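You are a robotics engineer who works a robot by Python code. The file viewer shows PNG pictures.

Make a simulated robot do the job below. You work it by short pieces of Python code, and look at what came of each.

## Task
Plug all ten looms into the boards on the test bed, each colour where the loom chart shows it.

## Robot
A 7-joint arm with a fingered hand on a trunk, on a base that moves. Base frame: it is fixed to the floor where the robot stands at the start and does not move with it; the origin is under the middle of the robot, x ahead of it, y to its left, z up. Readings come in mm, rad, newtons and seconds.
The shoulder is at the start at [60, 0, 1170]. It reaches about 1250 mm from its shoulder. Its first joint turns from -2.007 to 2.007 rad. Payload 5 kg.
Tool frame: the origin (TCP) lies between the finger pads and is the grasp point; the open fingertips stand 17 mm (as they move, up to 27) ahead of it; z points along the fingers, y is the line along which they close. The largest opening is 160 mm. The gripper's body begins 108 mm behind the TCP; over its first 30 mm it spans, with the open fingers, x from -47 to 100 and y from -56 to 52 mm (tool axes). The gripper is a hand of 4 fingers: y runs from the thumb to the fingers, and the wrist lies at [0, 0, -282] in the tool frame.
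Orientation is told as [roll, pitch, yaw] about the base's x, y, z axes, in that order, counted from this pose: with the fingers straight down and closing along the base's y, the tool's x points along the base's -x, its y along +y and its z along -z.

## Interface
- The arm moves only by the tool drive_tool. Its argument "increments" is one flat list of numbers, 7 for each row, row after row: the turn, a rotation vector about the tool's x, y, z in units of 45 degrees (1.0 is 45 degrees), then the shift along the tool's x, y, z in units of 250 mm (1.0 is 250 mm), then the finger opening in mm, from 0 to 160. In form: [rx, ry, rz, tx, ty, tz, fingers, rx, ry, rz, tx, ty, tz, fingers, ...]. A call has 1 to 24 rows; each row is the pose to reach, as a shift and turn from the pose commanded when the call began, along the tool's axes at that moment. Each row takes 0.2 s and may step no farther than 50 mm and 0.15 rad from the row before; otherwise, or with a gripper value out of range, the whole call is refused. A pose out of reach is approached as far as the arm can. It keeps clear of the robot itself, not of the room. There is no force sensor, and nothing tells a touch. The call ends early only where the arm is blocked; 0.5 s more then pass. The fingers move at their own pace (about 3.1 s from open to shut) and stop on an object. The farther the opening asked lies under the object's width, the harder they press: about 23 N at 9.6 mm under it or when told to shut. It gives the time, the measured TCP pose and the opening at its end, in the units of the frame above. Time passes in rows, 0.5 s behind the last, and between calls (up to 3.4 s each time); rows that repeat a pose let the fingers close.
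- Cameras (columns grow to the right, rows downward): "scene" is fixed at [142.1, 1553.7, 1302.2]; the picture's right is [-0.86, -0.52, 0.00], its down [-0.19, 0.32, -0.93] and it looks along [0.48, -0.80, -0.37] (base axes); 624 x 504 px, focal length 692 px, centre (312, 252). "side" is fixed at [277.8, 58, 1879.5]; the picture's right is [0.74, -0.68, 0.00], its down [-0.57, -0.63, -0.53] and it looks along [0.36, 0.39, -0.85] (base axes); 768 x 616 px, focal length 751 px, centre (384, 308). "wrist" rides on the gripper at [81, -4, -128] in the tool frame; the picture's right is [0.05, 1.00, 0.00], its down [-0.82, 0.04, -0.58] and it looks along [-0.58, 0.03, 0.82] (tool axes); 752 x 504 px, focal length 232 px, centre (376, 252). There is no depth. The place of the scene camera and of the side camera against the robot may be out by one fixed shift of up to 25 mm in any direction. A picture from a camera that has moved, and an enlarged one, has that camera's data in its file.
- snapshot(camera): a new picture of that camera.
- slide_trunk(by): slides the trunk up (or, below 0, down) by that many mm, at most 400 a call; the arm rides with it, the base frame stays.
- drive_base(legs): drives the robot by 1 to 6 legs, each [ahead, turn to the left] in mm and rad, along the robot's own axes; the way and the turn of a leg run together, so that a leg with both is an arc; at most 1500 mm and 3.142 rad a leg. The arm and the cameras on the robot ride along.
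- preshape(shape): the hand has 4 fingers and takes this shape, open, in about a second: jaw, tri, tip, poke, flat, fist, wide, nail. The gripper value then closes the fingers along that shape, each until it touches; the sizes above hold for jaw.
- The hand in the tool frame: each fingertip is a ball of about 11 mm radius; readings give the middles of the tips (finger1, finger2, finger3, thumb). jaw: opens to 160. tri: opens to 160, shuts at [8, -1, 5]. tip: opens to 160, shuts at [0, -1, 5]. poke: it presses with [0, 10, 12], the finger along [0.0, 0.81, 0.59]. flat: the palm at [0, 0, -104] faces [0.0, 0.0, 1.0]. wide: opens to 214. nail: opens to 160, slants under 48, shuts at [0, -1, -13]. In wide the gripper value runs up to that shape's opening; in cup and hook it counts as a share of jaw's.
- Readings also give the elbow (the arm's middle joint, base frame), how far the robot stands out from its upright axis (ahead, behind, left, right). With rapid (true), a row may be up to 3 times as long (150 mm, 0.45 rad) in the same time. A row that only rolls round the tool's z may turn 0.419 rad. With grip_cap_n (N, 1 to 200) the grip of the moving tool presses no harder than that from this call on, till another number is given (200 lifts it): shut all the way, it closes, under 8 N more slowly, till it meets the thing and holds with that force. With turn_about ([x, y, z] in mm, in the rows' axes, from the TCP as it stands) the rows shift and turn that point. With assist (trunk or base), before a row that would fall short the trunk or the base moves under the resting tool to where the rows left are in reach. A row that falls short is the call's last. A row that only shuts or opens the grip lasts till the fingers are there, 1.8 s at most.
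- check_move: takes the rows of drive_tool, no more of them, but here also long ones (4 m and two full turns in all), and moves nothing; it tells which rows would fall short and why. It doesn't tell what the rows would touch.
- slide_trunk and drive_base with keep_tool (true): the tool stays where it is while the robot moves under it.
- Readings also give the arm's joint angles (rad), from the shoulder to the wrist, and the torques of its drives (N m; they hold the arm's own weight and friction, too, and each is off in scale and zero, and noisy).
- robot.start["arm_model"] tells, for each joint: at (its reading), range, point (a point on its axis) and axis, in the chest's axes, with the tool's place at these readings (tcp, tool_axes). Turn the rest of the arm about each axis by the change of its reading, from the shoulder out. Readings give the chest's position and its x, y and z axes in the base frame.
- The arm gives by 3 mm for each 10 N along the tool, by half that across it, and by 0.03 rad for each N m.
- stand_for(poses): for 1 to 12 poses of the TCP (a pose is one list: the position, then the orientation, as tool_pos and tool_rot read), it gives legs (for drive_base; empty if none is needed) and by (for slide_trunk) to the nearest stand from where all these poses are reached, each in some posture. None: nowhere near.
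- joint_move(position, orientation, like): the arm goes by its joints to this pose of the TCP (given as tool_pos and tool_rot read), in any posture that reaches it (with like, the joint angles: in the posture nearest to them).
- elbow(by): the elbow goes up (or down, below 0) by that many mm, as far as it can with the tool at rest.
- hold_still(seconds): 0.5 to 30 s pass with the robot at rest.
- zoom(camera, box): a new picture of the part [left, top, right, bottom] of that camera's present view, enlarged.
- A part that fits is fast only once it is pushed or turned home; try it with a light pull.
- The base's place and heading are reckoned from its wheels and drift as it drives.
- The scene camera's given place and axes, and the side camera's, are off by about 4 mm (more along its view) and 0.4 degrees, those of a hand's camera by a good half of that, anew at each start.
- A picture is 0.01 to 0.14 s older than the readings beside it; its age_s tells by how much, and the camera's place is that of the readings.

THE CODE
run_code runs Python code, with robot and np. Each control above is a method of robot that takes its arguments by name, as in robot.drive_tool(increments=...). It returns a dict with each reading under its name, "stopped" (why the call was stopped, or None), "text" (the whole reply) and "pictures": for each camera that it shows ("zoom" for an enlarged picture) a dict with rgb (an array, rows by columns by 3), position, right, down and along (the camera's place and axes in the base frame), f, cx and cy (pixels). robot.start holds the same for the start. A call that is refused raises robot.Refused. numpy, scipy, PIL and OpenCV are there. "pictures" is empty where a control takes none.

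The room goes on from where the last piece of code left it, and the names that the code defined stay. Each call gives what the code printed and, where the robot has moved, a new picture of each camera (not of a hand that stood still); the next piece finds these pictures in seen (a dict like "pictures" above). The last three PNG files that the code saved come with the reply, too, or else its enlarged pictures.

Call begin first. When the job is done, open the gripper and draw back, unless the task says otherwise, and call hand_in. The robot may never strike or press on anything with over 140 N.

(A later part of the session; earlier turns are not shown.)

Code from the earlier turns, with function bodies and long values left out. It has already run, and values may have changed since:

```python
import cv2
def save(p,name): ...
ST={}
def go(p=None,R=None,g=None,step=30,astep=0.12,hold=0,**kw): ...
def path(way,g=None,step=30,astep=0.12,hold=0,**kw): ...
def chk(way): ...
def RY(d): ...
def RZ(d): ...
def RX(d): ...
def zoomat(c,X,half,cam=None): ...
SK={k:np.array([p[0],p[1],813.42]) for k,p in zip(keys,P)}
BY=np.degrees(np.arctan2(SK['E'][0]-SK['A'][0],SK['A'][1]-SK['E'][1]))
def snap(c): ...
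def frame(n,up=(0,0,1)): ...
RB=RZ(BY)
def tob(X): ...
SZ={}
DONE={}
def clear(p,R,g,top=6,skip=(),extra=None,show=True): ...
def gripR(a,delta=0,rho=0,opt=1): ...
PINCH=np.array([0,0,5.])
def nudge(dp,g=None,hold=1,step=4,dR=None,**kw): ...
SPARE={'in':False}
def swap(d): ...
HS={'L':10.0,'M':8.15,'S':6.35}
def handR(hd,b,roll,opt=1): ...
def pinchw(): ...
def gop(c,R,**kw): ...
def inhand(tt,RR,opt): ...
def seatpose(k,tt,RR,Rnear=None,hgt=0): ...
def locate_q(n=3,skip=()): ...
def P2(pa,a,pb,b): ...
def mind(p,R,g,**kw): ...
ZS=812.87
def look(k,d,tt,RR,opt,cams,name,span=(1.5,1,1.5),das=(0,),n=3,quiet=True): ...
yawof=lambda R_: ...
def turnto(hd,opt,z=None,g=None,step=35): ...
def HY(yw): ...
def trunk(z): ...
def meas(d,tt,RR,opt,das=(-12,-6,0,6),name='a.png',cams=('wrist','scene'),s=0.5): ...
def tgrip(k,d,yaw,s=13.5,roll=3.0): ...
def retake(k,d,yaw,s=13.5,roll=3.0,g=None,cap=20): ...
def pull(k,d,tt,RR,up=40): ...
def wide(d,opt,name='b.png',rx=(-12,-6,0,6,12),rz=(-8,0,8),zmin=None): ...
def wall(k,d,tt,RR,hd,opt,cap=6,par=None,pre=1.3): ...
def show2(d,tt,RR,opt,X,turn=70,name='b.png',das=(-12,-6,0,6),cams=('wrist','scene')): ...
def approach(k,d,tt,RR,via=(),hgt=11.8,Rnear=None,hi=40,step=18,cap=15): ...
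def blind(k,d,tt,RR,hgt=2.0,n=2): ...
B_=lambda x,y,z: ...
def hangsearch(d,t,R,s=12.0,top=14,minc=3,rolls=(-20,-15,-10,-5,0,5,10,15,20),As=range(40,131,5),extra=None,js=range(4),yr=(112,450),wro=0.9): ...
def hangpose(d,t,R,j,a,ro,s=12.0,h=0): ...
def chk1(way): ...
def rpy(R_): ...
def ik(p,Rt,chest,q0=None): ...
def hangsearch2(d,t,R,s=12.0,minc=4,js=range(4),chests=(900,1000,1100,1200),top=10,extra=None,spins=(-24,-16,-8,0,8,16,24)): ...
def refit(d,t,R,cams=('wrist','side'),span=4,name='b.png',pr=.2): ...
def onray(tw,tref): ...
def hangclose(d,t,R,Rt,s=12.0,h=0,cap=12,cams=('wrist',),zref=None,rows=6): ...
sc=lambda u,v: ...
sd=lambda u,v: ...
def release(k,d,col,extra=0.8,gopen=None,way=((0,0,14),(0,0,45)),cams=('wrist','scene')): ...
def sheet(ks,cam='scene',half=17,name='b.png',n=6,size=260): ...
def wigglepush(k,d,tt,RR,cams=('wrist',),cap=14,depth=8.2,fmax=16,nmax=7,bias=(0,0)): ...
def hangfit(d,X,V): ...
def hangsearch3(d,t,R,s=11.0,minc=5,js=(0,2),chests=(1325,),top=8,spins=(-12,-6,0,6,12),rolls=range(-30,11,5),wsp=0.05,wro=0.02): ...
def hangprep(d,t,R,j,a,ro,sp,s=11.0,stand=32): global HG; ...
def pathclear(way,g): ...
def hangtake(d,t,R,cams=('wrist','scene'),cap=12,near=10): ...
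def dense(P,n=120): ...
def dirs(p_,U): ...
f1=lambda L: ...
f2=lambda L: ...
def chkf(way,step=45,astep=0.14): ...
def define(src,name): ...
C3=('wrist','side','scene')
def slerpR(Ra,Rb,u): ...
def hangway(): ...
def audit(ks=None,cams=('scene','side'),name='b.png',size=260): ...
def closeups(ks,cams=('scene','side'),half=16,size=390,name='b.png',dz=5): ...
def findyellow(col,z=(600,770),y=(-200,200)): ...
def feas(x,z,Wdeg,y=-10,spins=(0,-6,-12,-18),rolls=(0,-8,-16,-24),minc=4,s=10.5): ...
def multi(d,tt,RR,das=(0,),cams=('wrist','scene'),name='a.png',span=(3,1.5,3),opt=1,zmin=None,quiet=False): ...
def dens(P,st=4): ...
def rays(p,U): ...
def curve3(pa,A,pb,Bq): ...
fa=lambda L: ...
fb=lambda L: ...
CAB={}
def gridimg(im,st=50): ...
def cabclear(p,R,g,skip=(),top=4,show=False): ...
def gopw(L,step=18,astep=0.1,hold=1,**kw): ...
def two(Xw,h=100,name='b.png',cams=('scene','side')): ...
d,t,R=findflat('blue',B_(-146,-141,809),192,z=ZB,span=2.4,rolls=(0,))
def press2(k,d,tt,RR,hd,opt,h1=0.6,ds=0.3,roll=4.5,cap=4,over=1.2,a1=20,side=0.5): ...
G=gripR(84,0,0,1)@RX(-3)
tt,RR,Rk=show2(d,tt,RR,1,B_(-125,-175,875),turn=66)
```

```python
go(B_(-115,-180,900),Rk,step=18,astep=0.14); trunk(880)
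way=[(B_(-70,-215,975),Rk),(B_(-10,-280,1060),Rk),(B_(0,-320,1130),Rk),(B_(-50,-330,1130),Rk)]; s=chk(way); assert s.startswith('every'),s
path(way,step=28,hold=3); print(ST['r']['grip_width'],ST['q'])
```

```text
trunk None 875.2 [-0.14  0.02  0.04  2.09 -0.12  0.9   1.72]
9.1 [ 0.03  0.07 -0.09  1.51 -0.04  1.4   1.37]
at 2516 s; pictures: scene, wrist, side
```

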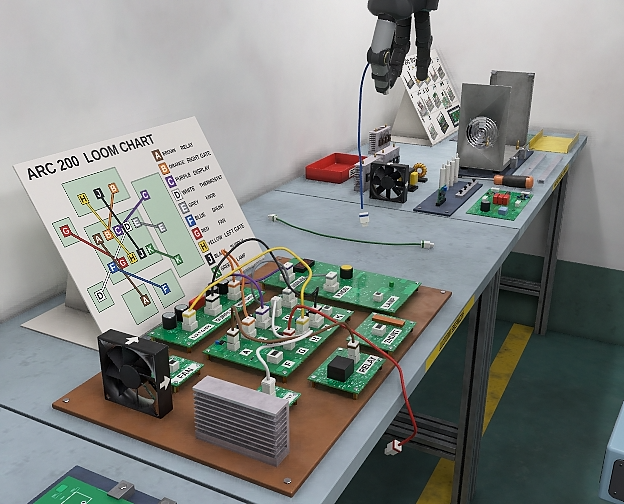

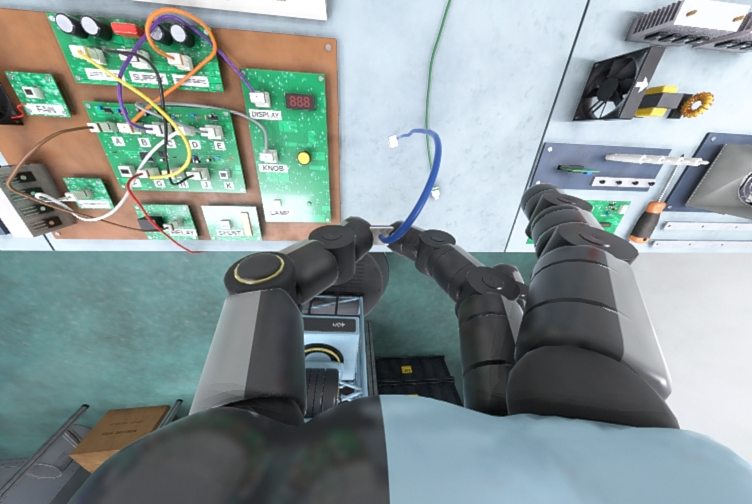

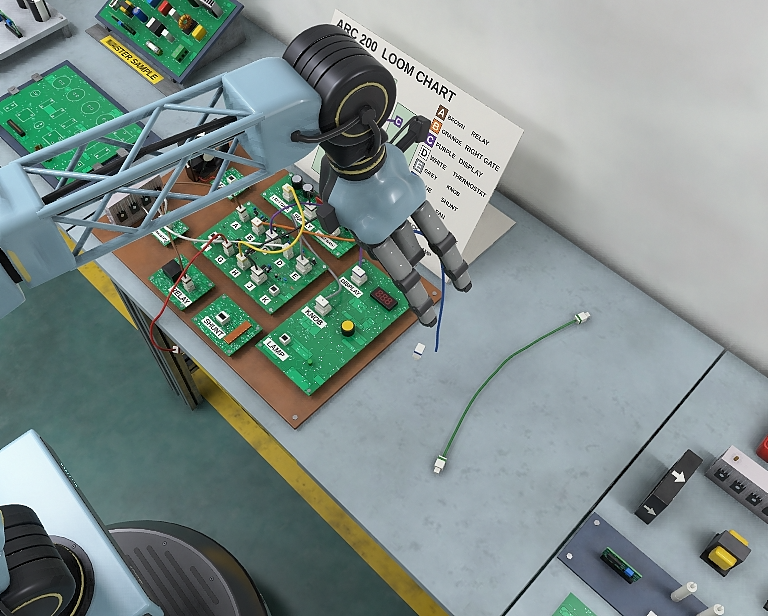

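```python
r=robot.hold_still(seconds=2)
Xp=P2(snap('scene'),(364,218),snap('side'),(420,350)); print(tob(Xp))
save(np.hstack([cv2.resize(zoomat(c_,Xp,50)['rgb'],(520,420)) for c_ in C3]),'b.png')
```

```text
[  -6.66 -357.31  867.99]
at 2521 s; pictures: scene, wrist, side, b.png
```

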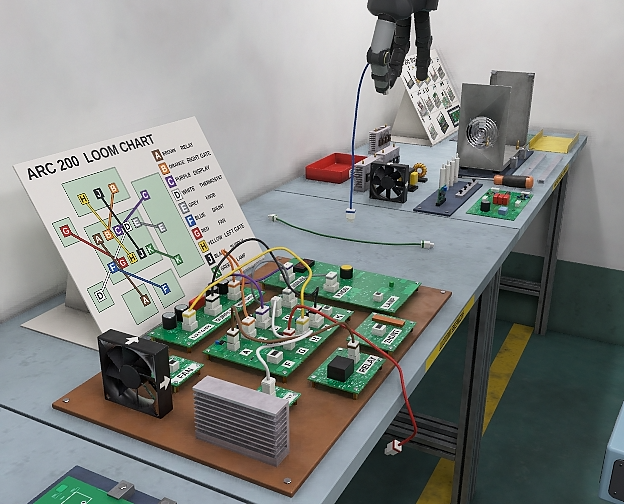

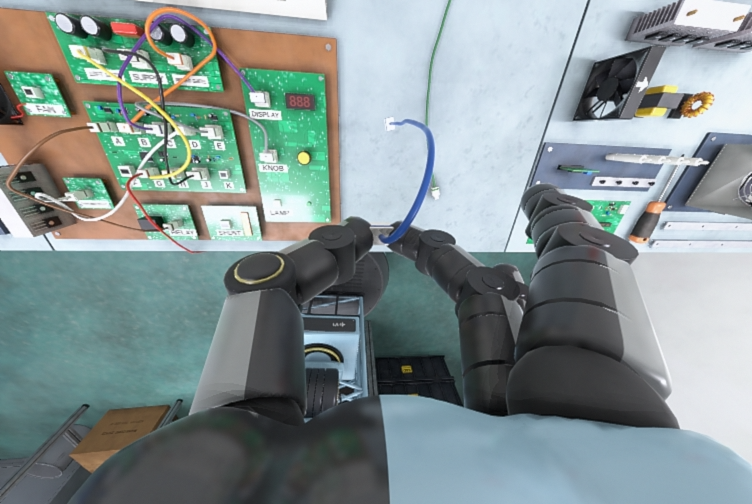

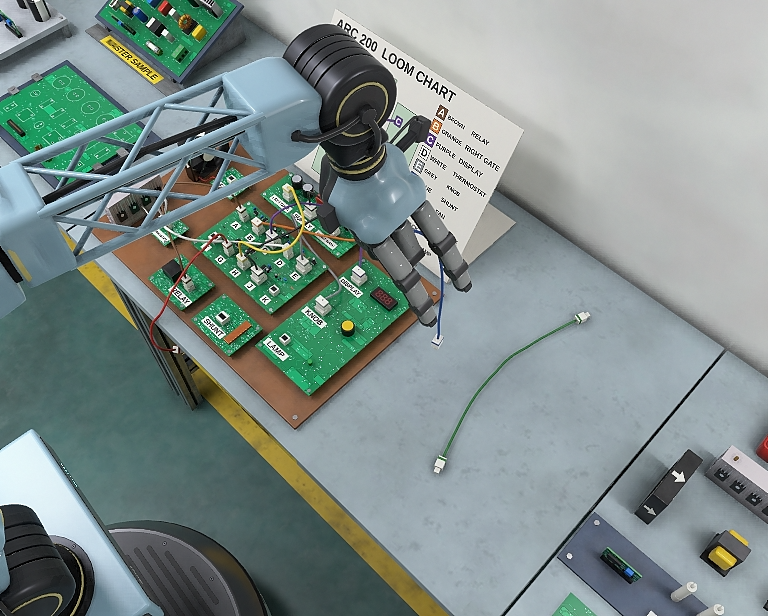

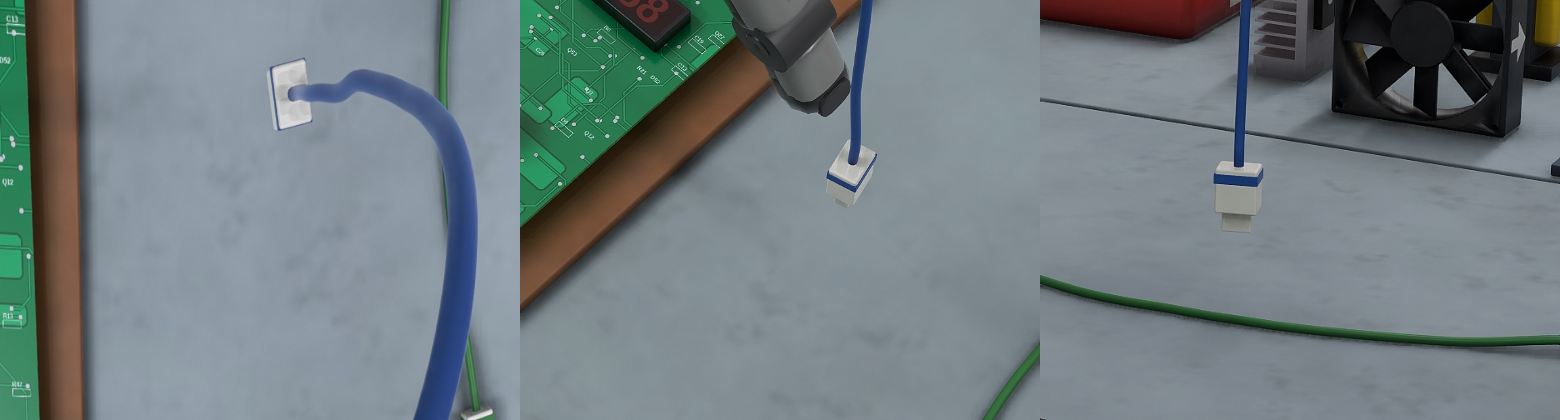

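```python
way=[(B_(-85,-310,1120),Rk),(B_(-85,-300,1050),Rk),(B_(-115,-215,975),Rk),(B_(-150,-110,900),RZ(-42)@Rk)]; s=chk(way); assert s.startswith('every'),s
path(way,step=22,hold=2); print(ST['r']['grip_width'],ST['q']); locate_q()
multi(d,tt,RR,das=(-8,0,8),cams=('wrist','scene'),name=None,span=(2.5,2.5,3),opt=1,quiet=True)
tt,RR=wide(d,1,'b.png',rx=(-6,0,6),rz=(-6,0,6))
```

```text
9.1 [-0.19  0.03  0.18  2.07 -0.2   1.04  2.69]
[(-3.3, [0.8, 0.29]), (-1.1, [0.81, 0.34]), (0.0, [0.73, 0.89]), (1.6, [0.76, 0.43]), (3.8, [0.82, 0.36])]
a 76 s 11.5 h 2.0 y [-0.09  1.    0.04] [0.73, 0.89]
at 2525 s; pictures: scene, wrist, side, b.png
```

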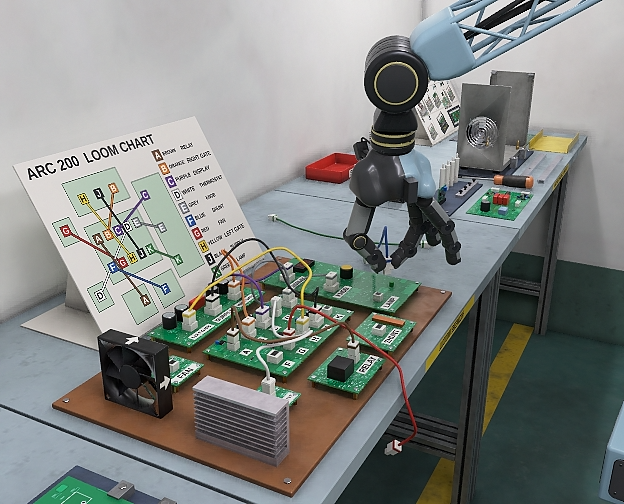

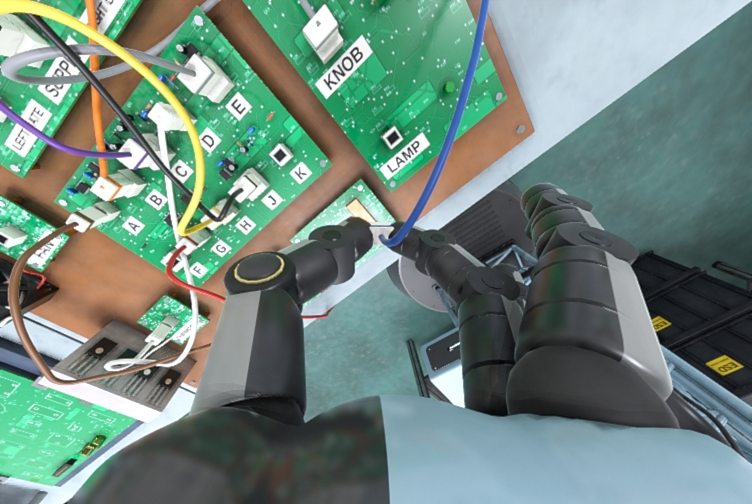

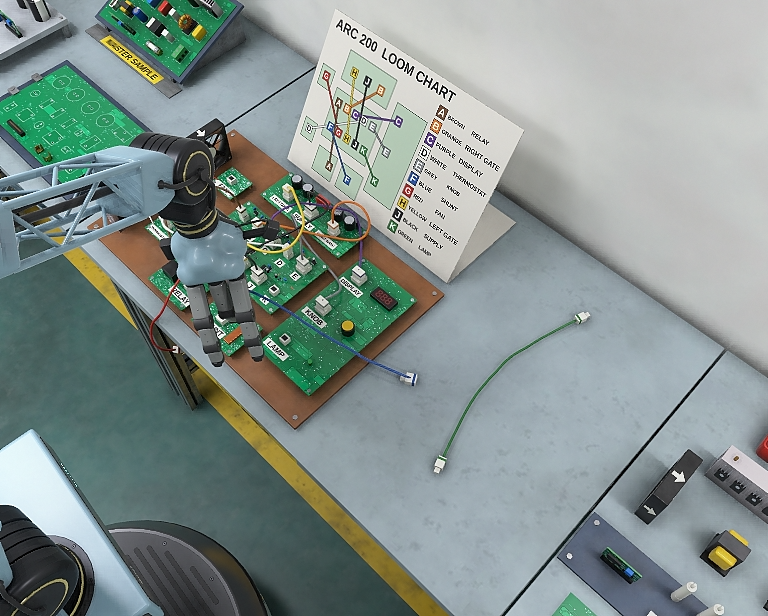

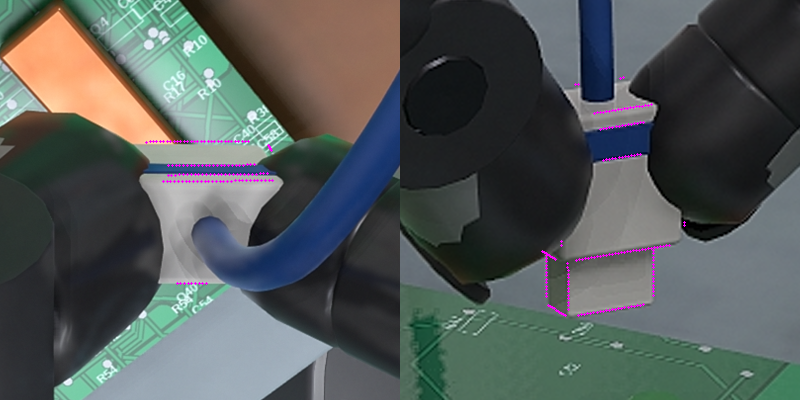

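```python
pe,Re=seatpose('SHUNT',tt,RR,Rnear=Rk,hgt=0); SPARE['in']=True; cabclear(pe,Re,9,show=True)
approach('SHUNT',d,tt,RR,Rnear=Rk,hgt=12,hi=25,cap=13)
e=blind('SHUNT',d,tt,RR)
tt2,RR2,e2,rv=look('SHUNT',d,tt,RR,1,('wrist',),'a.png',span=(1,1,1))
```

```text
[(25.2, 'red', 'tprox', (-165, 29, 846)), (36.5, 'brown', 'tprox', (-153, 45, 862)), (81.5, 'black', 'tj', (-72, -29, 862)), (84.5, 'white', 'tprox', (-114, 77, 856))]
seat clear [(5.4, 'shb', 'tnail'), (8.4, 'shb', 'fnail'), (12.7, 'shunt', 'ftip'), (19.0, 'sLAMP', 'spn30')]
blind True [-0.38  0.68  3.87] [-0.3  0.  -0.5]
blind True [ 0.31 -0.15  1.41] [-0.3 -0.  -0.5]
blind True [ 0.3  -0.02  2.47] [-0.3 -0.  -0.5]
nose [ 0.23 -0.35  2.84] turn [ 5.5  0.2 -3.5] [0.91] a 75 s 10.9 h 2.2 g 9.1 fix 2
at 2529 s; pictures: scene, wrist, side, a.png
```

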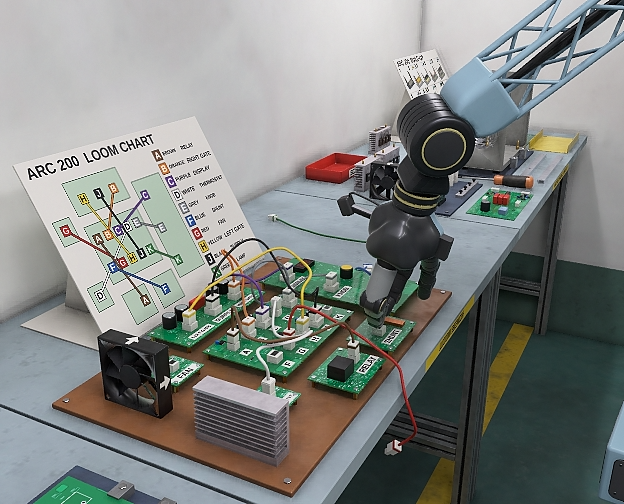

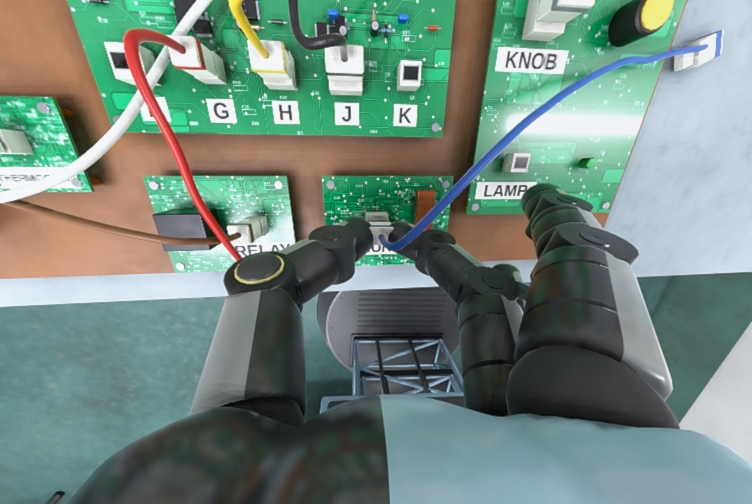

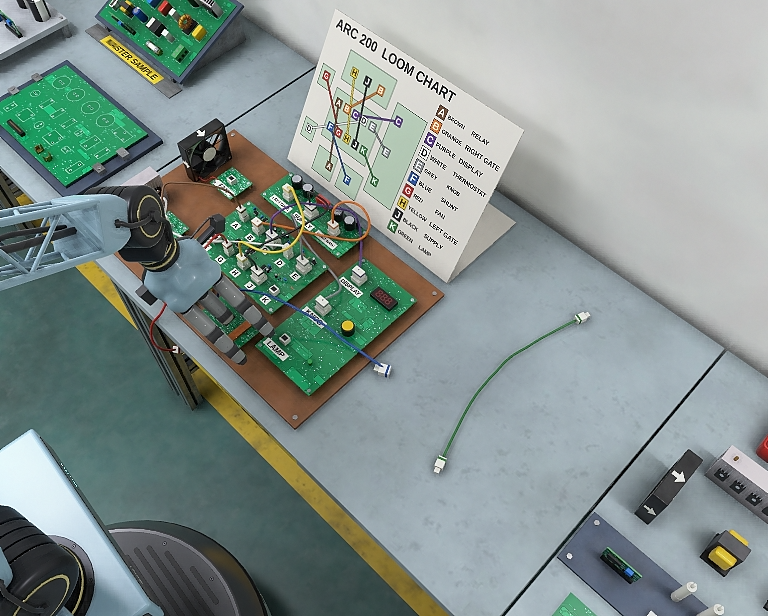

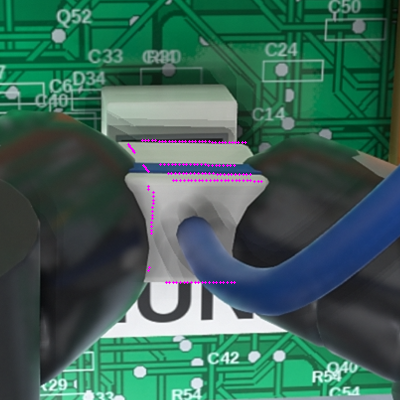

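```python
tt,RR,e=wigglepush('SHUNT',d,tt,RR,cams=('wrist',),depth=6.5,fmax=12,cap=14)
```

```text
blind True [ 0.3  -0.02  2.47] [-0.3 -0.  -0.5]
nose [ 0.28  0.45 -2.24] turn [ 1.2 -0.7 -2.1] [0.88] a 76 s 11.5 h 1.9 g 9.1 fix 2
   F [-1.  0.  5.]
nose [ 0.27 -0.52 -3.13] turn [ 4.9 -0.8 -3.1] [0.67] a 76 s 11.0 h 1.9 g 9.8 fix 2
   F [-0. -1.  6.]
nose [ 0.15  0.32 -4.85] turn [ 7.6 -1.6 -3.4] [0.75] a 77 s 10.9 h 1.9 g 9.9 fix 2
   F [-1. -1. 11.]
nose [ 0.41 -0.51 -8.49] turn [ 6.4 -0.9 -2.5] [0.58] a 76 s 10.7 h 1.9 g 9.9 fix 2
   F [-1. -1.  8.]
at 2533 s; pictures: scene, wrist, side, a.png
```

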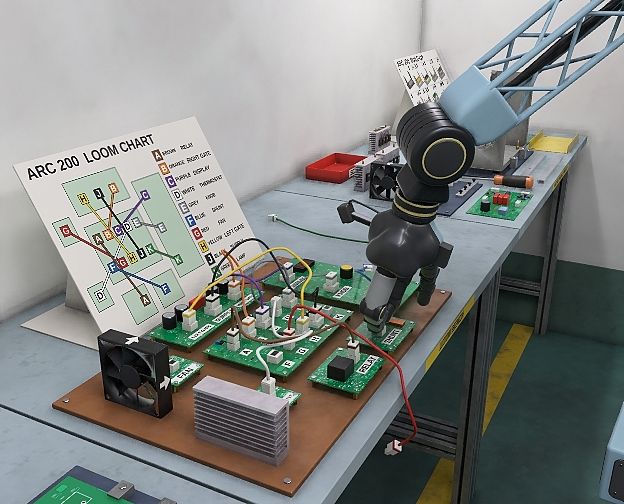

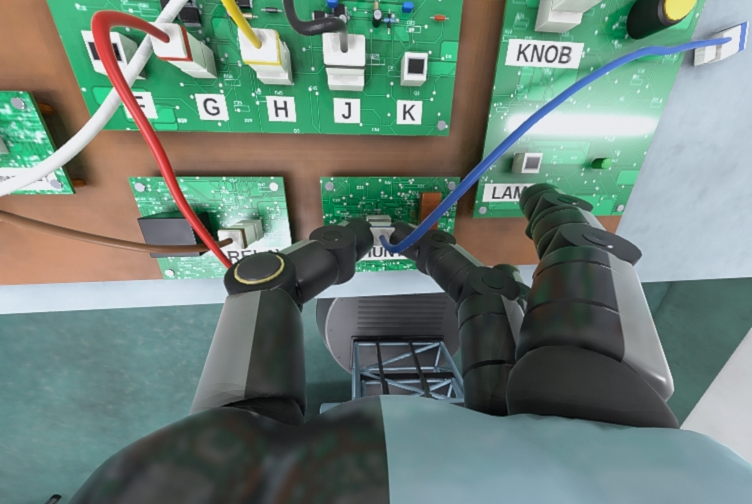

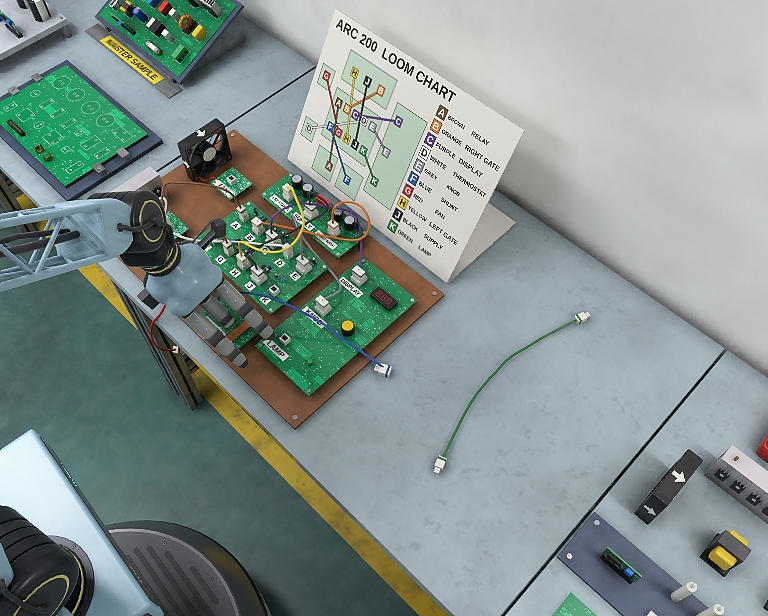

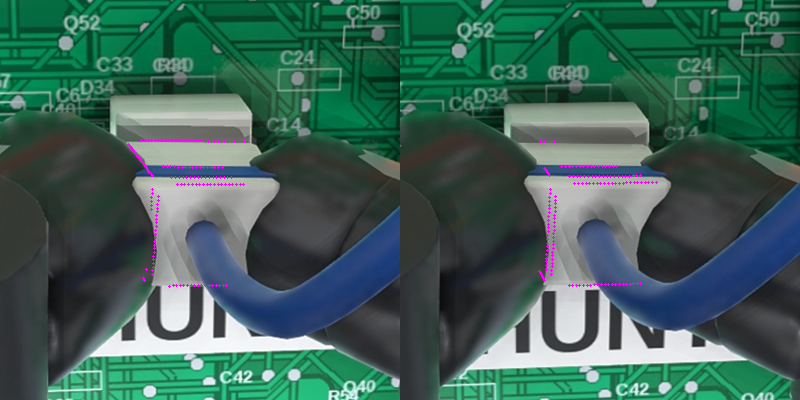

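```python
release('SHUNT',d,'blue',extra=0,way=((-4,0,14),(-22,4,45)),cams=('wrist','scene')); DONE.pop('SHUNT')
go(B_(-190,-50,965),HY(184),step=20,hold=1); print(ST['q'])
pa=zoomat('side',B_(-130,-150,840),150); pb=zoomat('scene',B_(-130,-150,840),150); save(np.hstack([pb['rgb'],zoomat('wrist',B_(-130,-120,840),110)['rgb']]),'b.png')
```

```text
unload [-0. -0.  3.]
SHUNT shoulder [-0.5   0.83  0.06] turn [ 1.8  0.3 -1.9] [0.66, 0.74]
[-0.24 -0.05  0.19  2.   -0.03  1.21  1.93]
at 2540 s; pictures: scene, wrist, side, a.png, b.png
```

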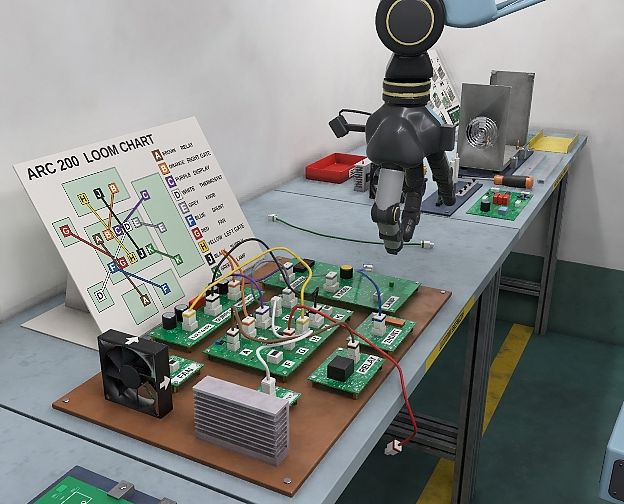

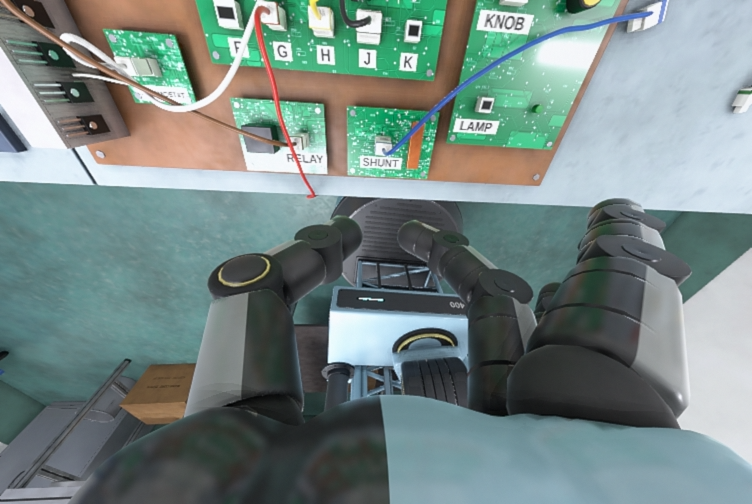

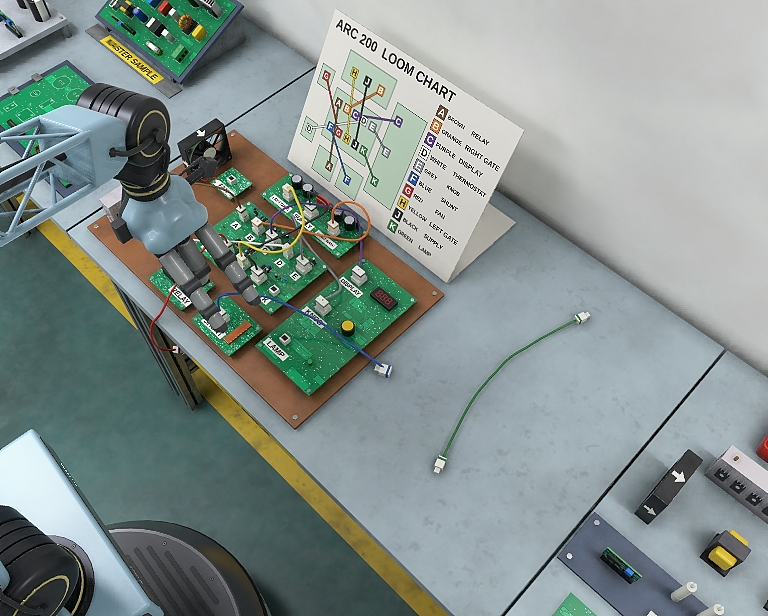

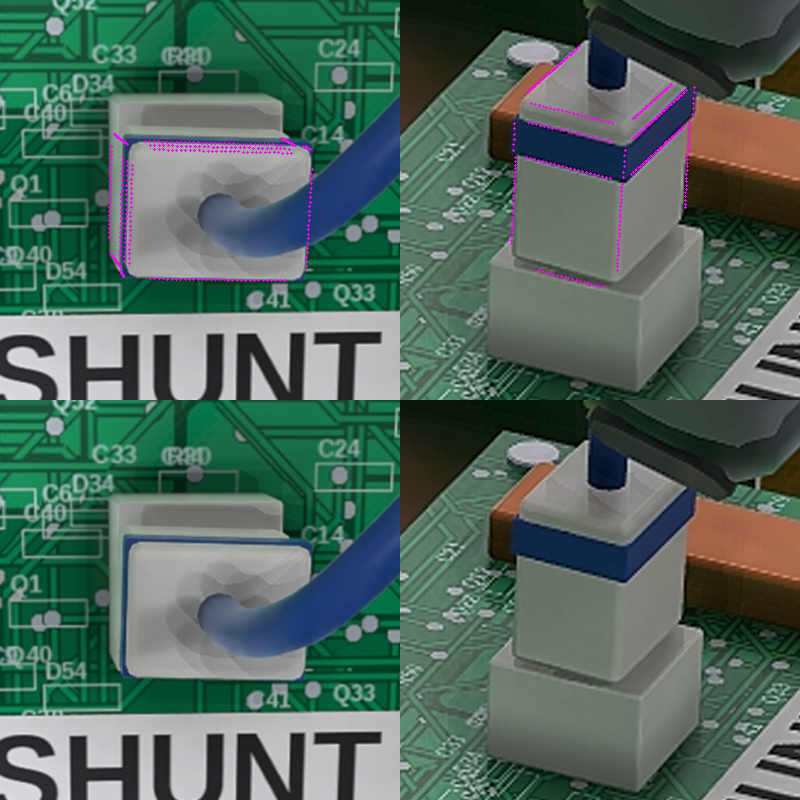

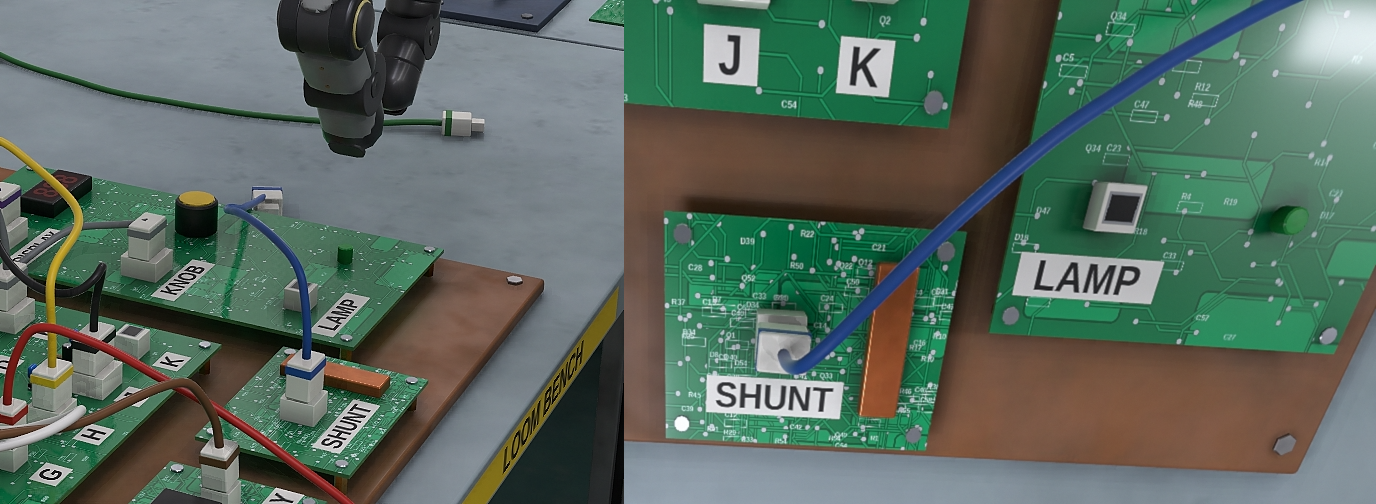

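```python
go(B_(-160,-50,965),HY(184),step=20); turnto(420,1); print(ST['q'])
dt=swap(d); p,Rt,t,Q=tgrip('SHUNT',dt,450,12.5); SPARE['in']=False; clear(p,Rt,dt['W']+9,skip=('sSHUNT',),top=4); cabclear(p+RB@[0,10,20],Rt,dt['W']+9,show=True)
way=[(p+RB@[0,12,90],Rt),(p+RB@[0,10,45],Rt),(p+RB@[0,0,24],Rt)]; s=chk(way); assert s.startswith('every'),s
path(way,g=dt['W']+9,step=14,hold=1); print(ST['q'])
```

```text
[-0.22  0.01  0.15  1.94  0.03  1.21 -2.26]
[(7.9, 'shb', 'tnail'), (10.1, 'shb', 'fnail'), (10.6, 'shb', 'ttip'), (22.4, 'shunt', 'ttip')]
[(29.8, 'black', 'tprox', (-72, -35, 863)), (31.8, 'yellow', 'tprox', (-56, -43, 880)), (64.6, 'red', 'ftip', (-187, 24, 831)), (81.2, 'brown', 'tj', (-153, 45, 862))]
[-0.21  0.11  0.17  2.08 -0.    1.   -2.84]
at 2551 s; pictures: scene, wrist, side
```

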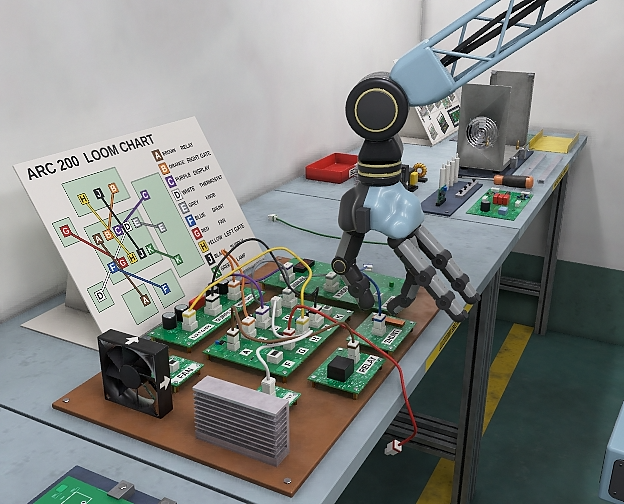

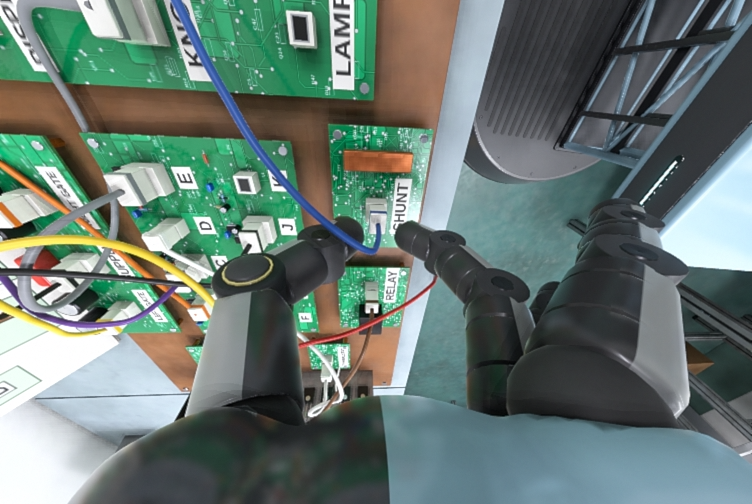

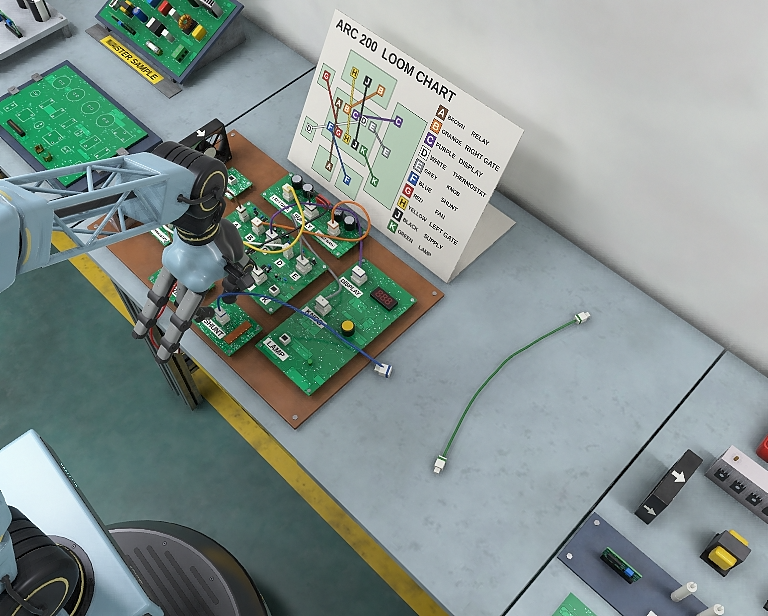

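```python
tt,RR=retake('SHUNT',dt,450,s=13.2,cap=15)
tt,RR=pull('SHUNT',dt,tt,RR); nudge([0,0,0],g=4,hold=1); print(ST['r']['grip_width'],ST['r']['fingertips'])
```

```text
offset [-0.83  0.39  0.33]
closed 8.1
pull F 1 g 7.2
bed [-164.43  -59.49  853.62] n [ 0.01  0.   -1.  ] [0.8, 0.83] a=89.9 pinch [-12.81  -0.15  -1.38] y [-0.07  1.   -0.04] g 7.2
8.3 [[30.0, 99.7, 3.6], [1.1, 13.0, 6.0], [-30.0, 94.9, 4.8], [-0.1, -16.4, 3.0]]
at 2560 s; pictures: scene, wrist, side, b.png
```

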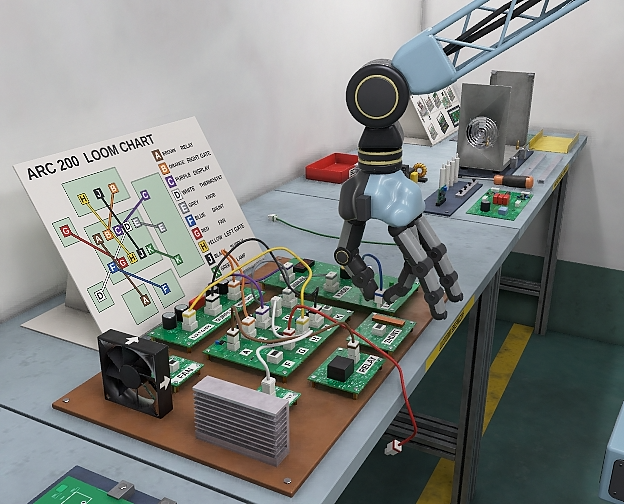

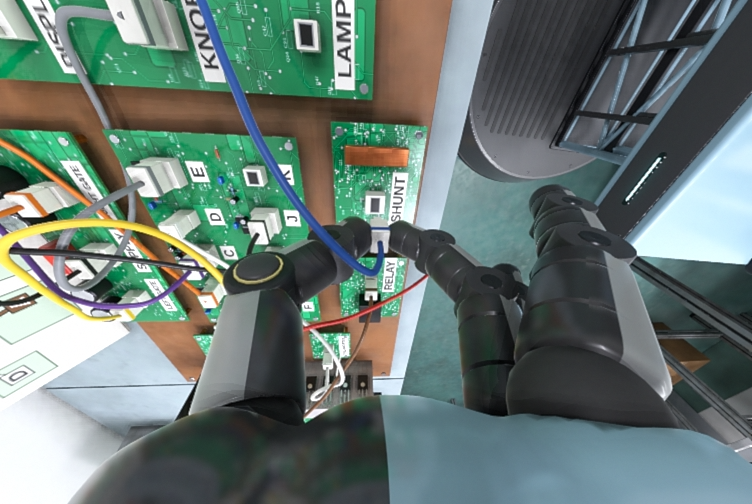

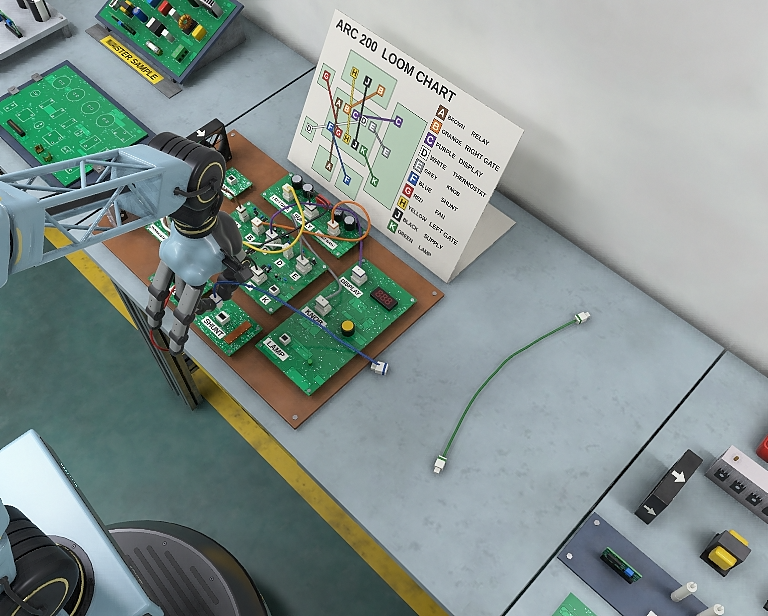

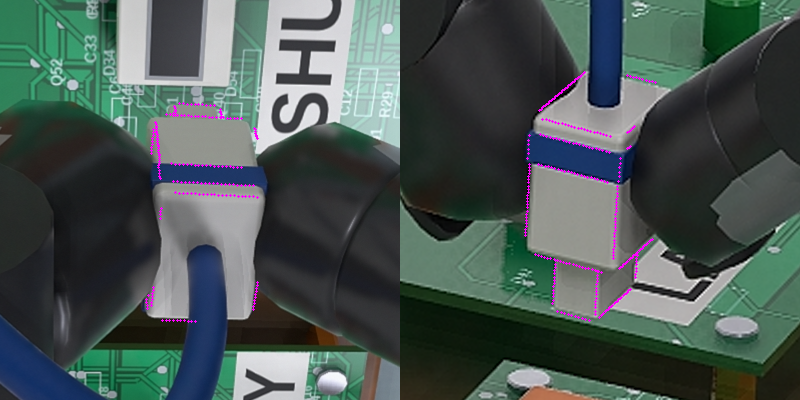

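```python
pe,Re=seatpose('F',tt,RR,Rnear=HY(273),hgt=-8.4); print(yawof(Re),tob(pe))
for sp_,g_ in ((True,8.3),(False,18)):
    SPARE['in']=sp_; clear(pe,Re,g_,skip=('sF',),top=4); cabclear(pe,Re,g_,show=True,top=5)
SPARE['in']=True; R4=ST['R'].copy()
way=[(B_(-150,-100,930),R4),(B_(-120,-190,1030),HY(430)),(B_(-100,-250,1110),HY(410)),(B_(-100,-270,1160),HY(390))]; s=chk(way); assert s.startswith('every'),s
path(way,step=26,hold=3); print(ST['r']['grip_width'],ST['q'])
```

```text
276.24350040944915 [-68.43  81.32 822.82]
[(0.5, 'mainb', 'tnail'), (2.4, 'mainb', 'fnail'), (3.2, 'mainb', 'ttip'), (4.1, 'far', 'sp-30')]
[(-11.9, 'white', 'tmid', (-116, 78, 857)), (-0.6, 'brown', 'tprox', (-139, 86, 869)), (17.5, 'red', 'tprox', (-112, 44, 869)), (18.6, 'orange', 'sp-30', (6, 31, 827)), (40.3, 'purple', 'spp-30', (13, 0, 871))]
[(0.2, 'mainb', 'tnail'), (2.8, 'mainb', 'fnail'), (2.9, 'mainb', 'ttip'), (13.6, 'mid', 'ftip')]
[(-12.6, 'white', 'tmid', (-118, 80, 859)), (-5.0, 'brown', 'tprox', (-140, 84, 869)), (13.7, 'yellow', 'spn-30', (84, 46, 845)), (18.8, 'red', 'tprox', (-117, 42, 867)), (41.5, 'purple', 'spp-30', (18, 0, 874))]
7.5 [ 0.02  0.07 -0.05  1.44  0.04  1.65 -2.17]
at 2564 s; pictures: scene, wrist, side
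```

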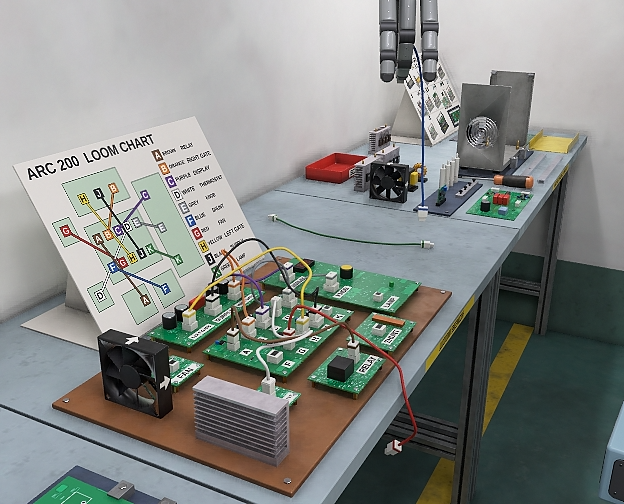

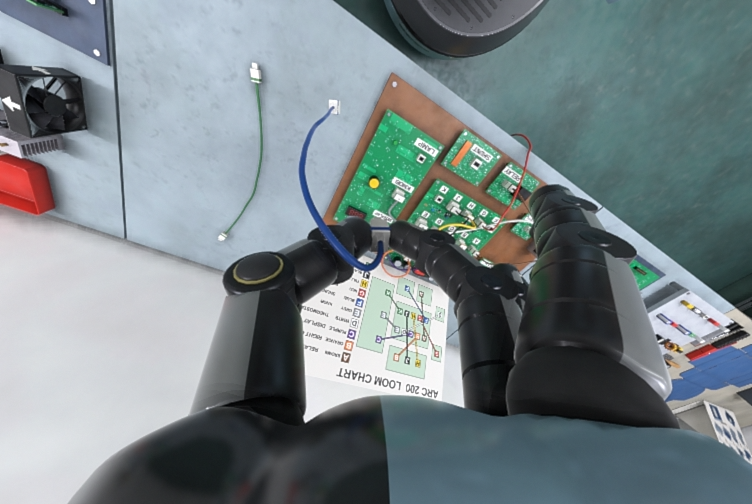

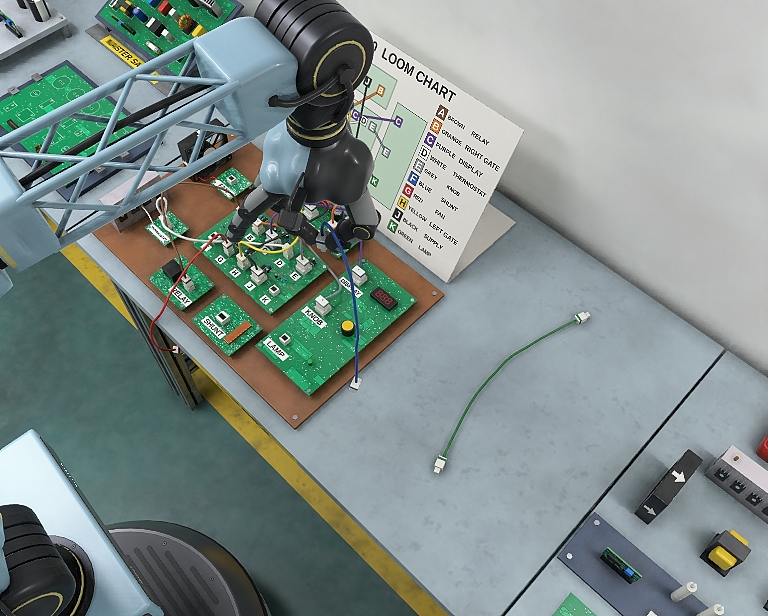

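```python
pa=zoomat('side',B_(-150,50,820),140); pb=zoomat('scene',B_(-150,50,820),140)
save(gridimg(pa['rgb']),'a.png'); save(gridimg(pb['rgb']),'b.png')
```

```text
at 2565 s; pictures: a.png, b.png
```

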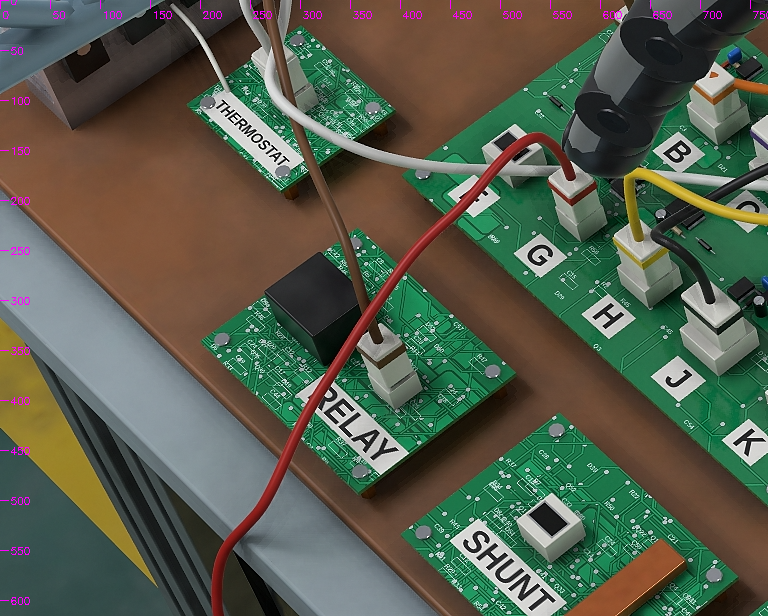

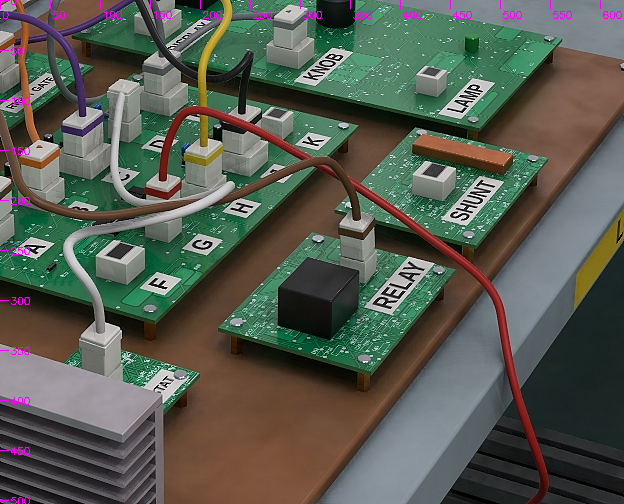

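```python
CAB['red']=curve3(pa,[(571,178),(562,150),(540,136),(520,145),(490,180),(440,228),(405,265),(355,340),(310,410),(275,485),(255,518),(225,550),(217,610)],pb,[(163,180),(167,145),(178,118),(197,108),(230,118),(290,148),(340,172),(400,212),(460,258),(490,285),(502,325),(515,400),(540,465)])
c=CAB['red']; print(np.c_[tob(c[::7,:3]),c[::7,3]].round(0).astype(int).tolist()); cabclear(pe,Re,8.3,show=True)
T8=lambda yw:RB@RY(8)@RB.T@HY(yw)
way=[(B_(-130,-250,1165),HY(330)),(B_(-170,-200,1165),T8(290))]; s=chk(way); assert s.startswith('every'),s
path(way,step=22,astep=0.11,hold=2); print(ST['r']['grip_width'],ST['q'])
way=[(B_(-225,-120,1160),T8(285)),(B_(-240,0,1150),T8(285)),(B_(-240,95,1130),T8(285))]; print(chk(way))
```

```text
[[-68, 40, 833, 0], [-71, 38, 853, 0], [-84, 36, 869, 0], [-104, 34, 867, 0], [-124, 34, 862, 0], [-145, 33, 856, 0], [-164, 30, 848, 0], [-182, 28, 838, 0], [-200, 27, 828, 0], [-217, 24, 816, 0], [-230, 26, 800, 0], [-239, 34, 783, 0], [-247, 41, 765, 0], [-255, 41, 746, 1]]
[(-11.9, 'white', 'tmid', (-116, 78, 857)), (-0.6, 'brown', 'tprox', (-139, 86, 869)), (18.6, 'orange', 'sp-30', (6, 31, 827)), (26.9, 'red', 'tprox', (-121, 33, 862))]
7.5 [-0.05 -0.04  0.02  1.55  0.01  1.73 -0.29]
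every row is in reach
fingertips at the last pose, as now bent (base frame): [[528.0, 940.0, 1117.0], [452.0, 889.0, 1121.0], [537.0, 880.0, 1114.0], [424.0, 881.0, 1126.0]]
at 2569 s; pictures: scene, wrist, side
```

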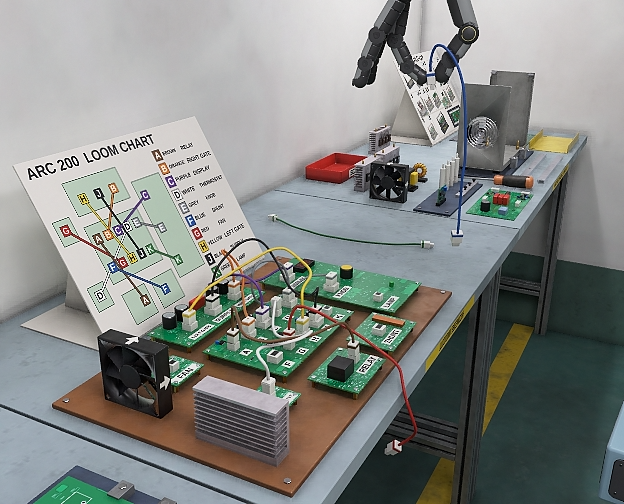

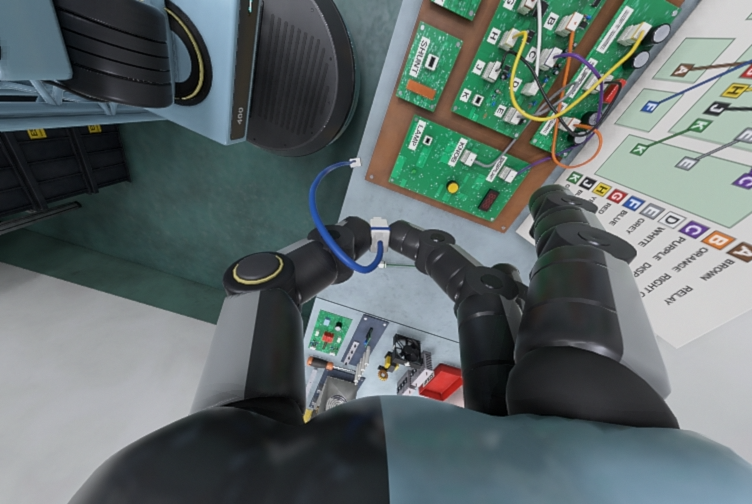

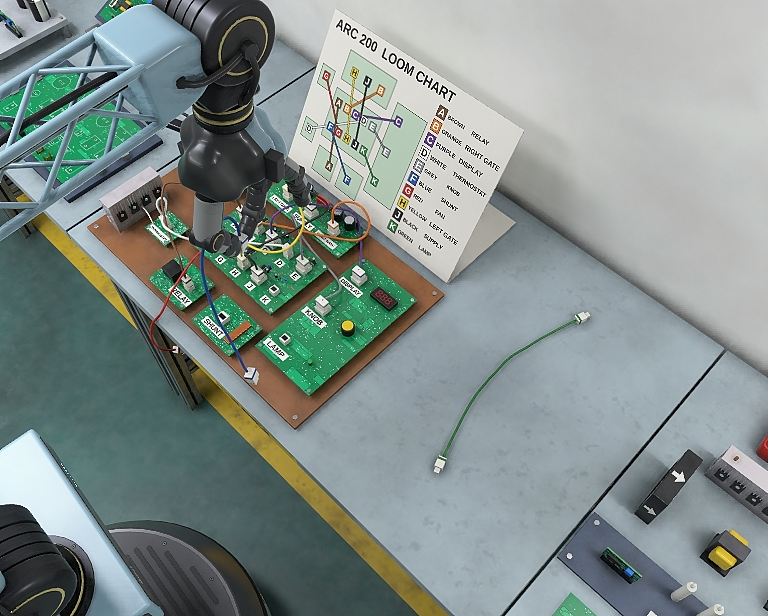

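```python
path([(B_(-220,-120,1160),T8(285)),(B_(-225,0,1150),T8(285))],step=22,hold=0); print(ST['q'])
path([(B_(-225,60,1145),T8(285))],step=20,hold=0); print(ST['q'])
path([(B_(-225,105,1130),T8(285))],step=15,hold=4); print(ST['q'],ST['r']['grip_width'])
```

```text
[-0.23 -0.07  0.27  1.61  0.07  1.67  0.23]
[-0.28 -0.01  0.34  1.57  0.06  1.66  0.35]
[-0.33  0.04  0.38  1.54  0.05  1.63  0.45] 7.5
at 2578 s; pictures: scene, wrist, side
```

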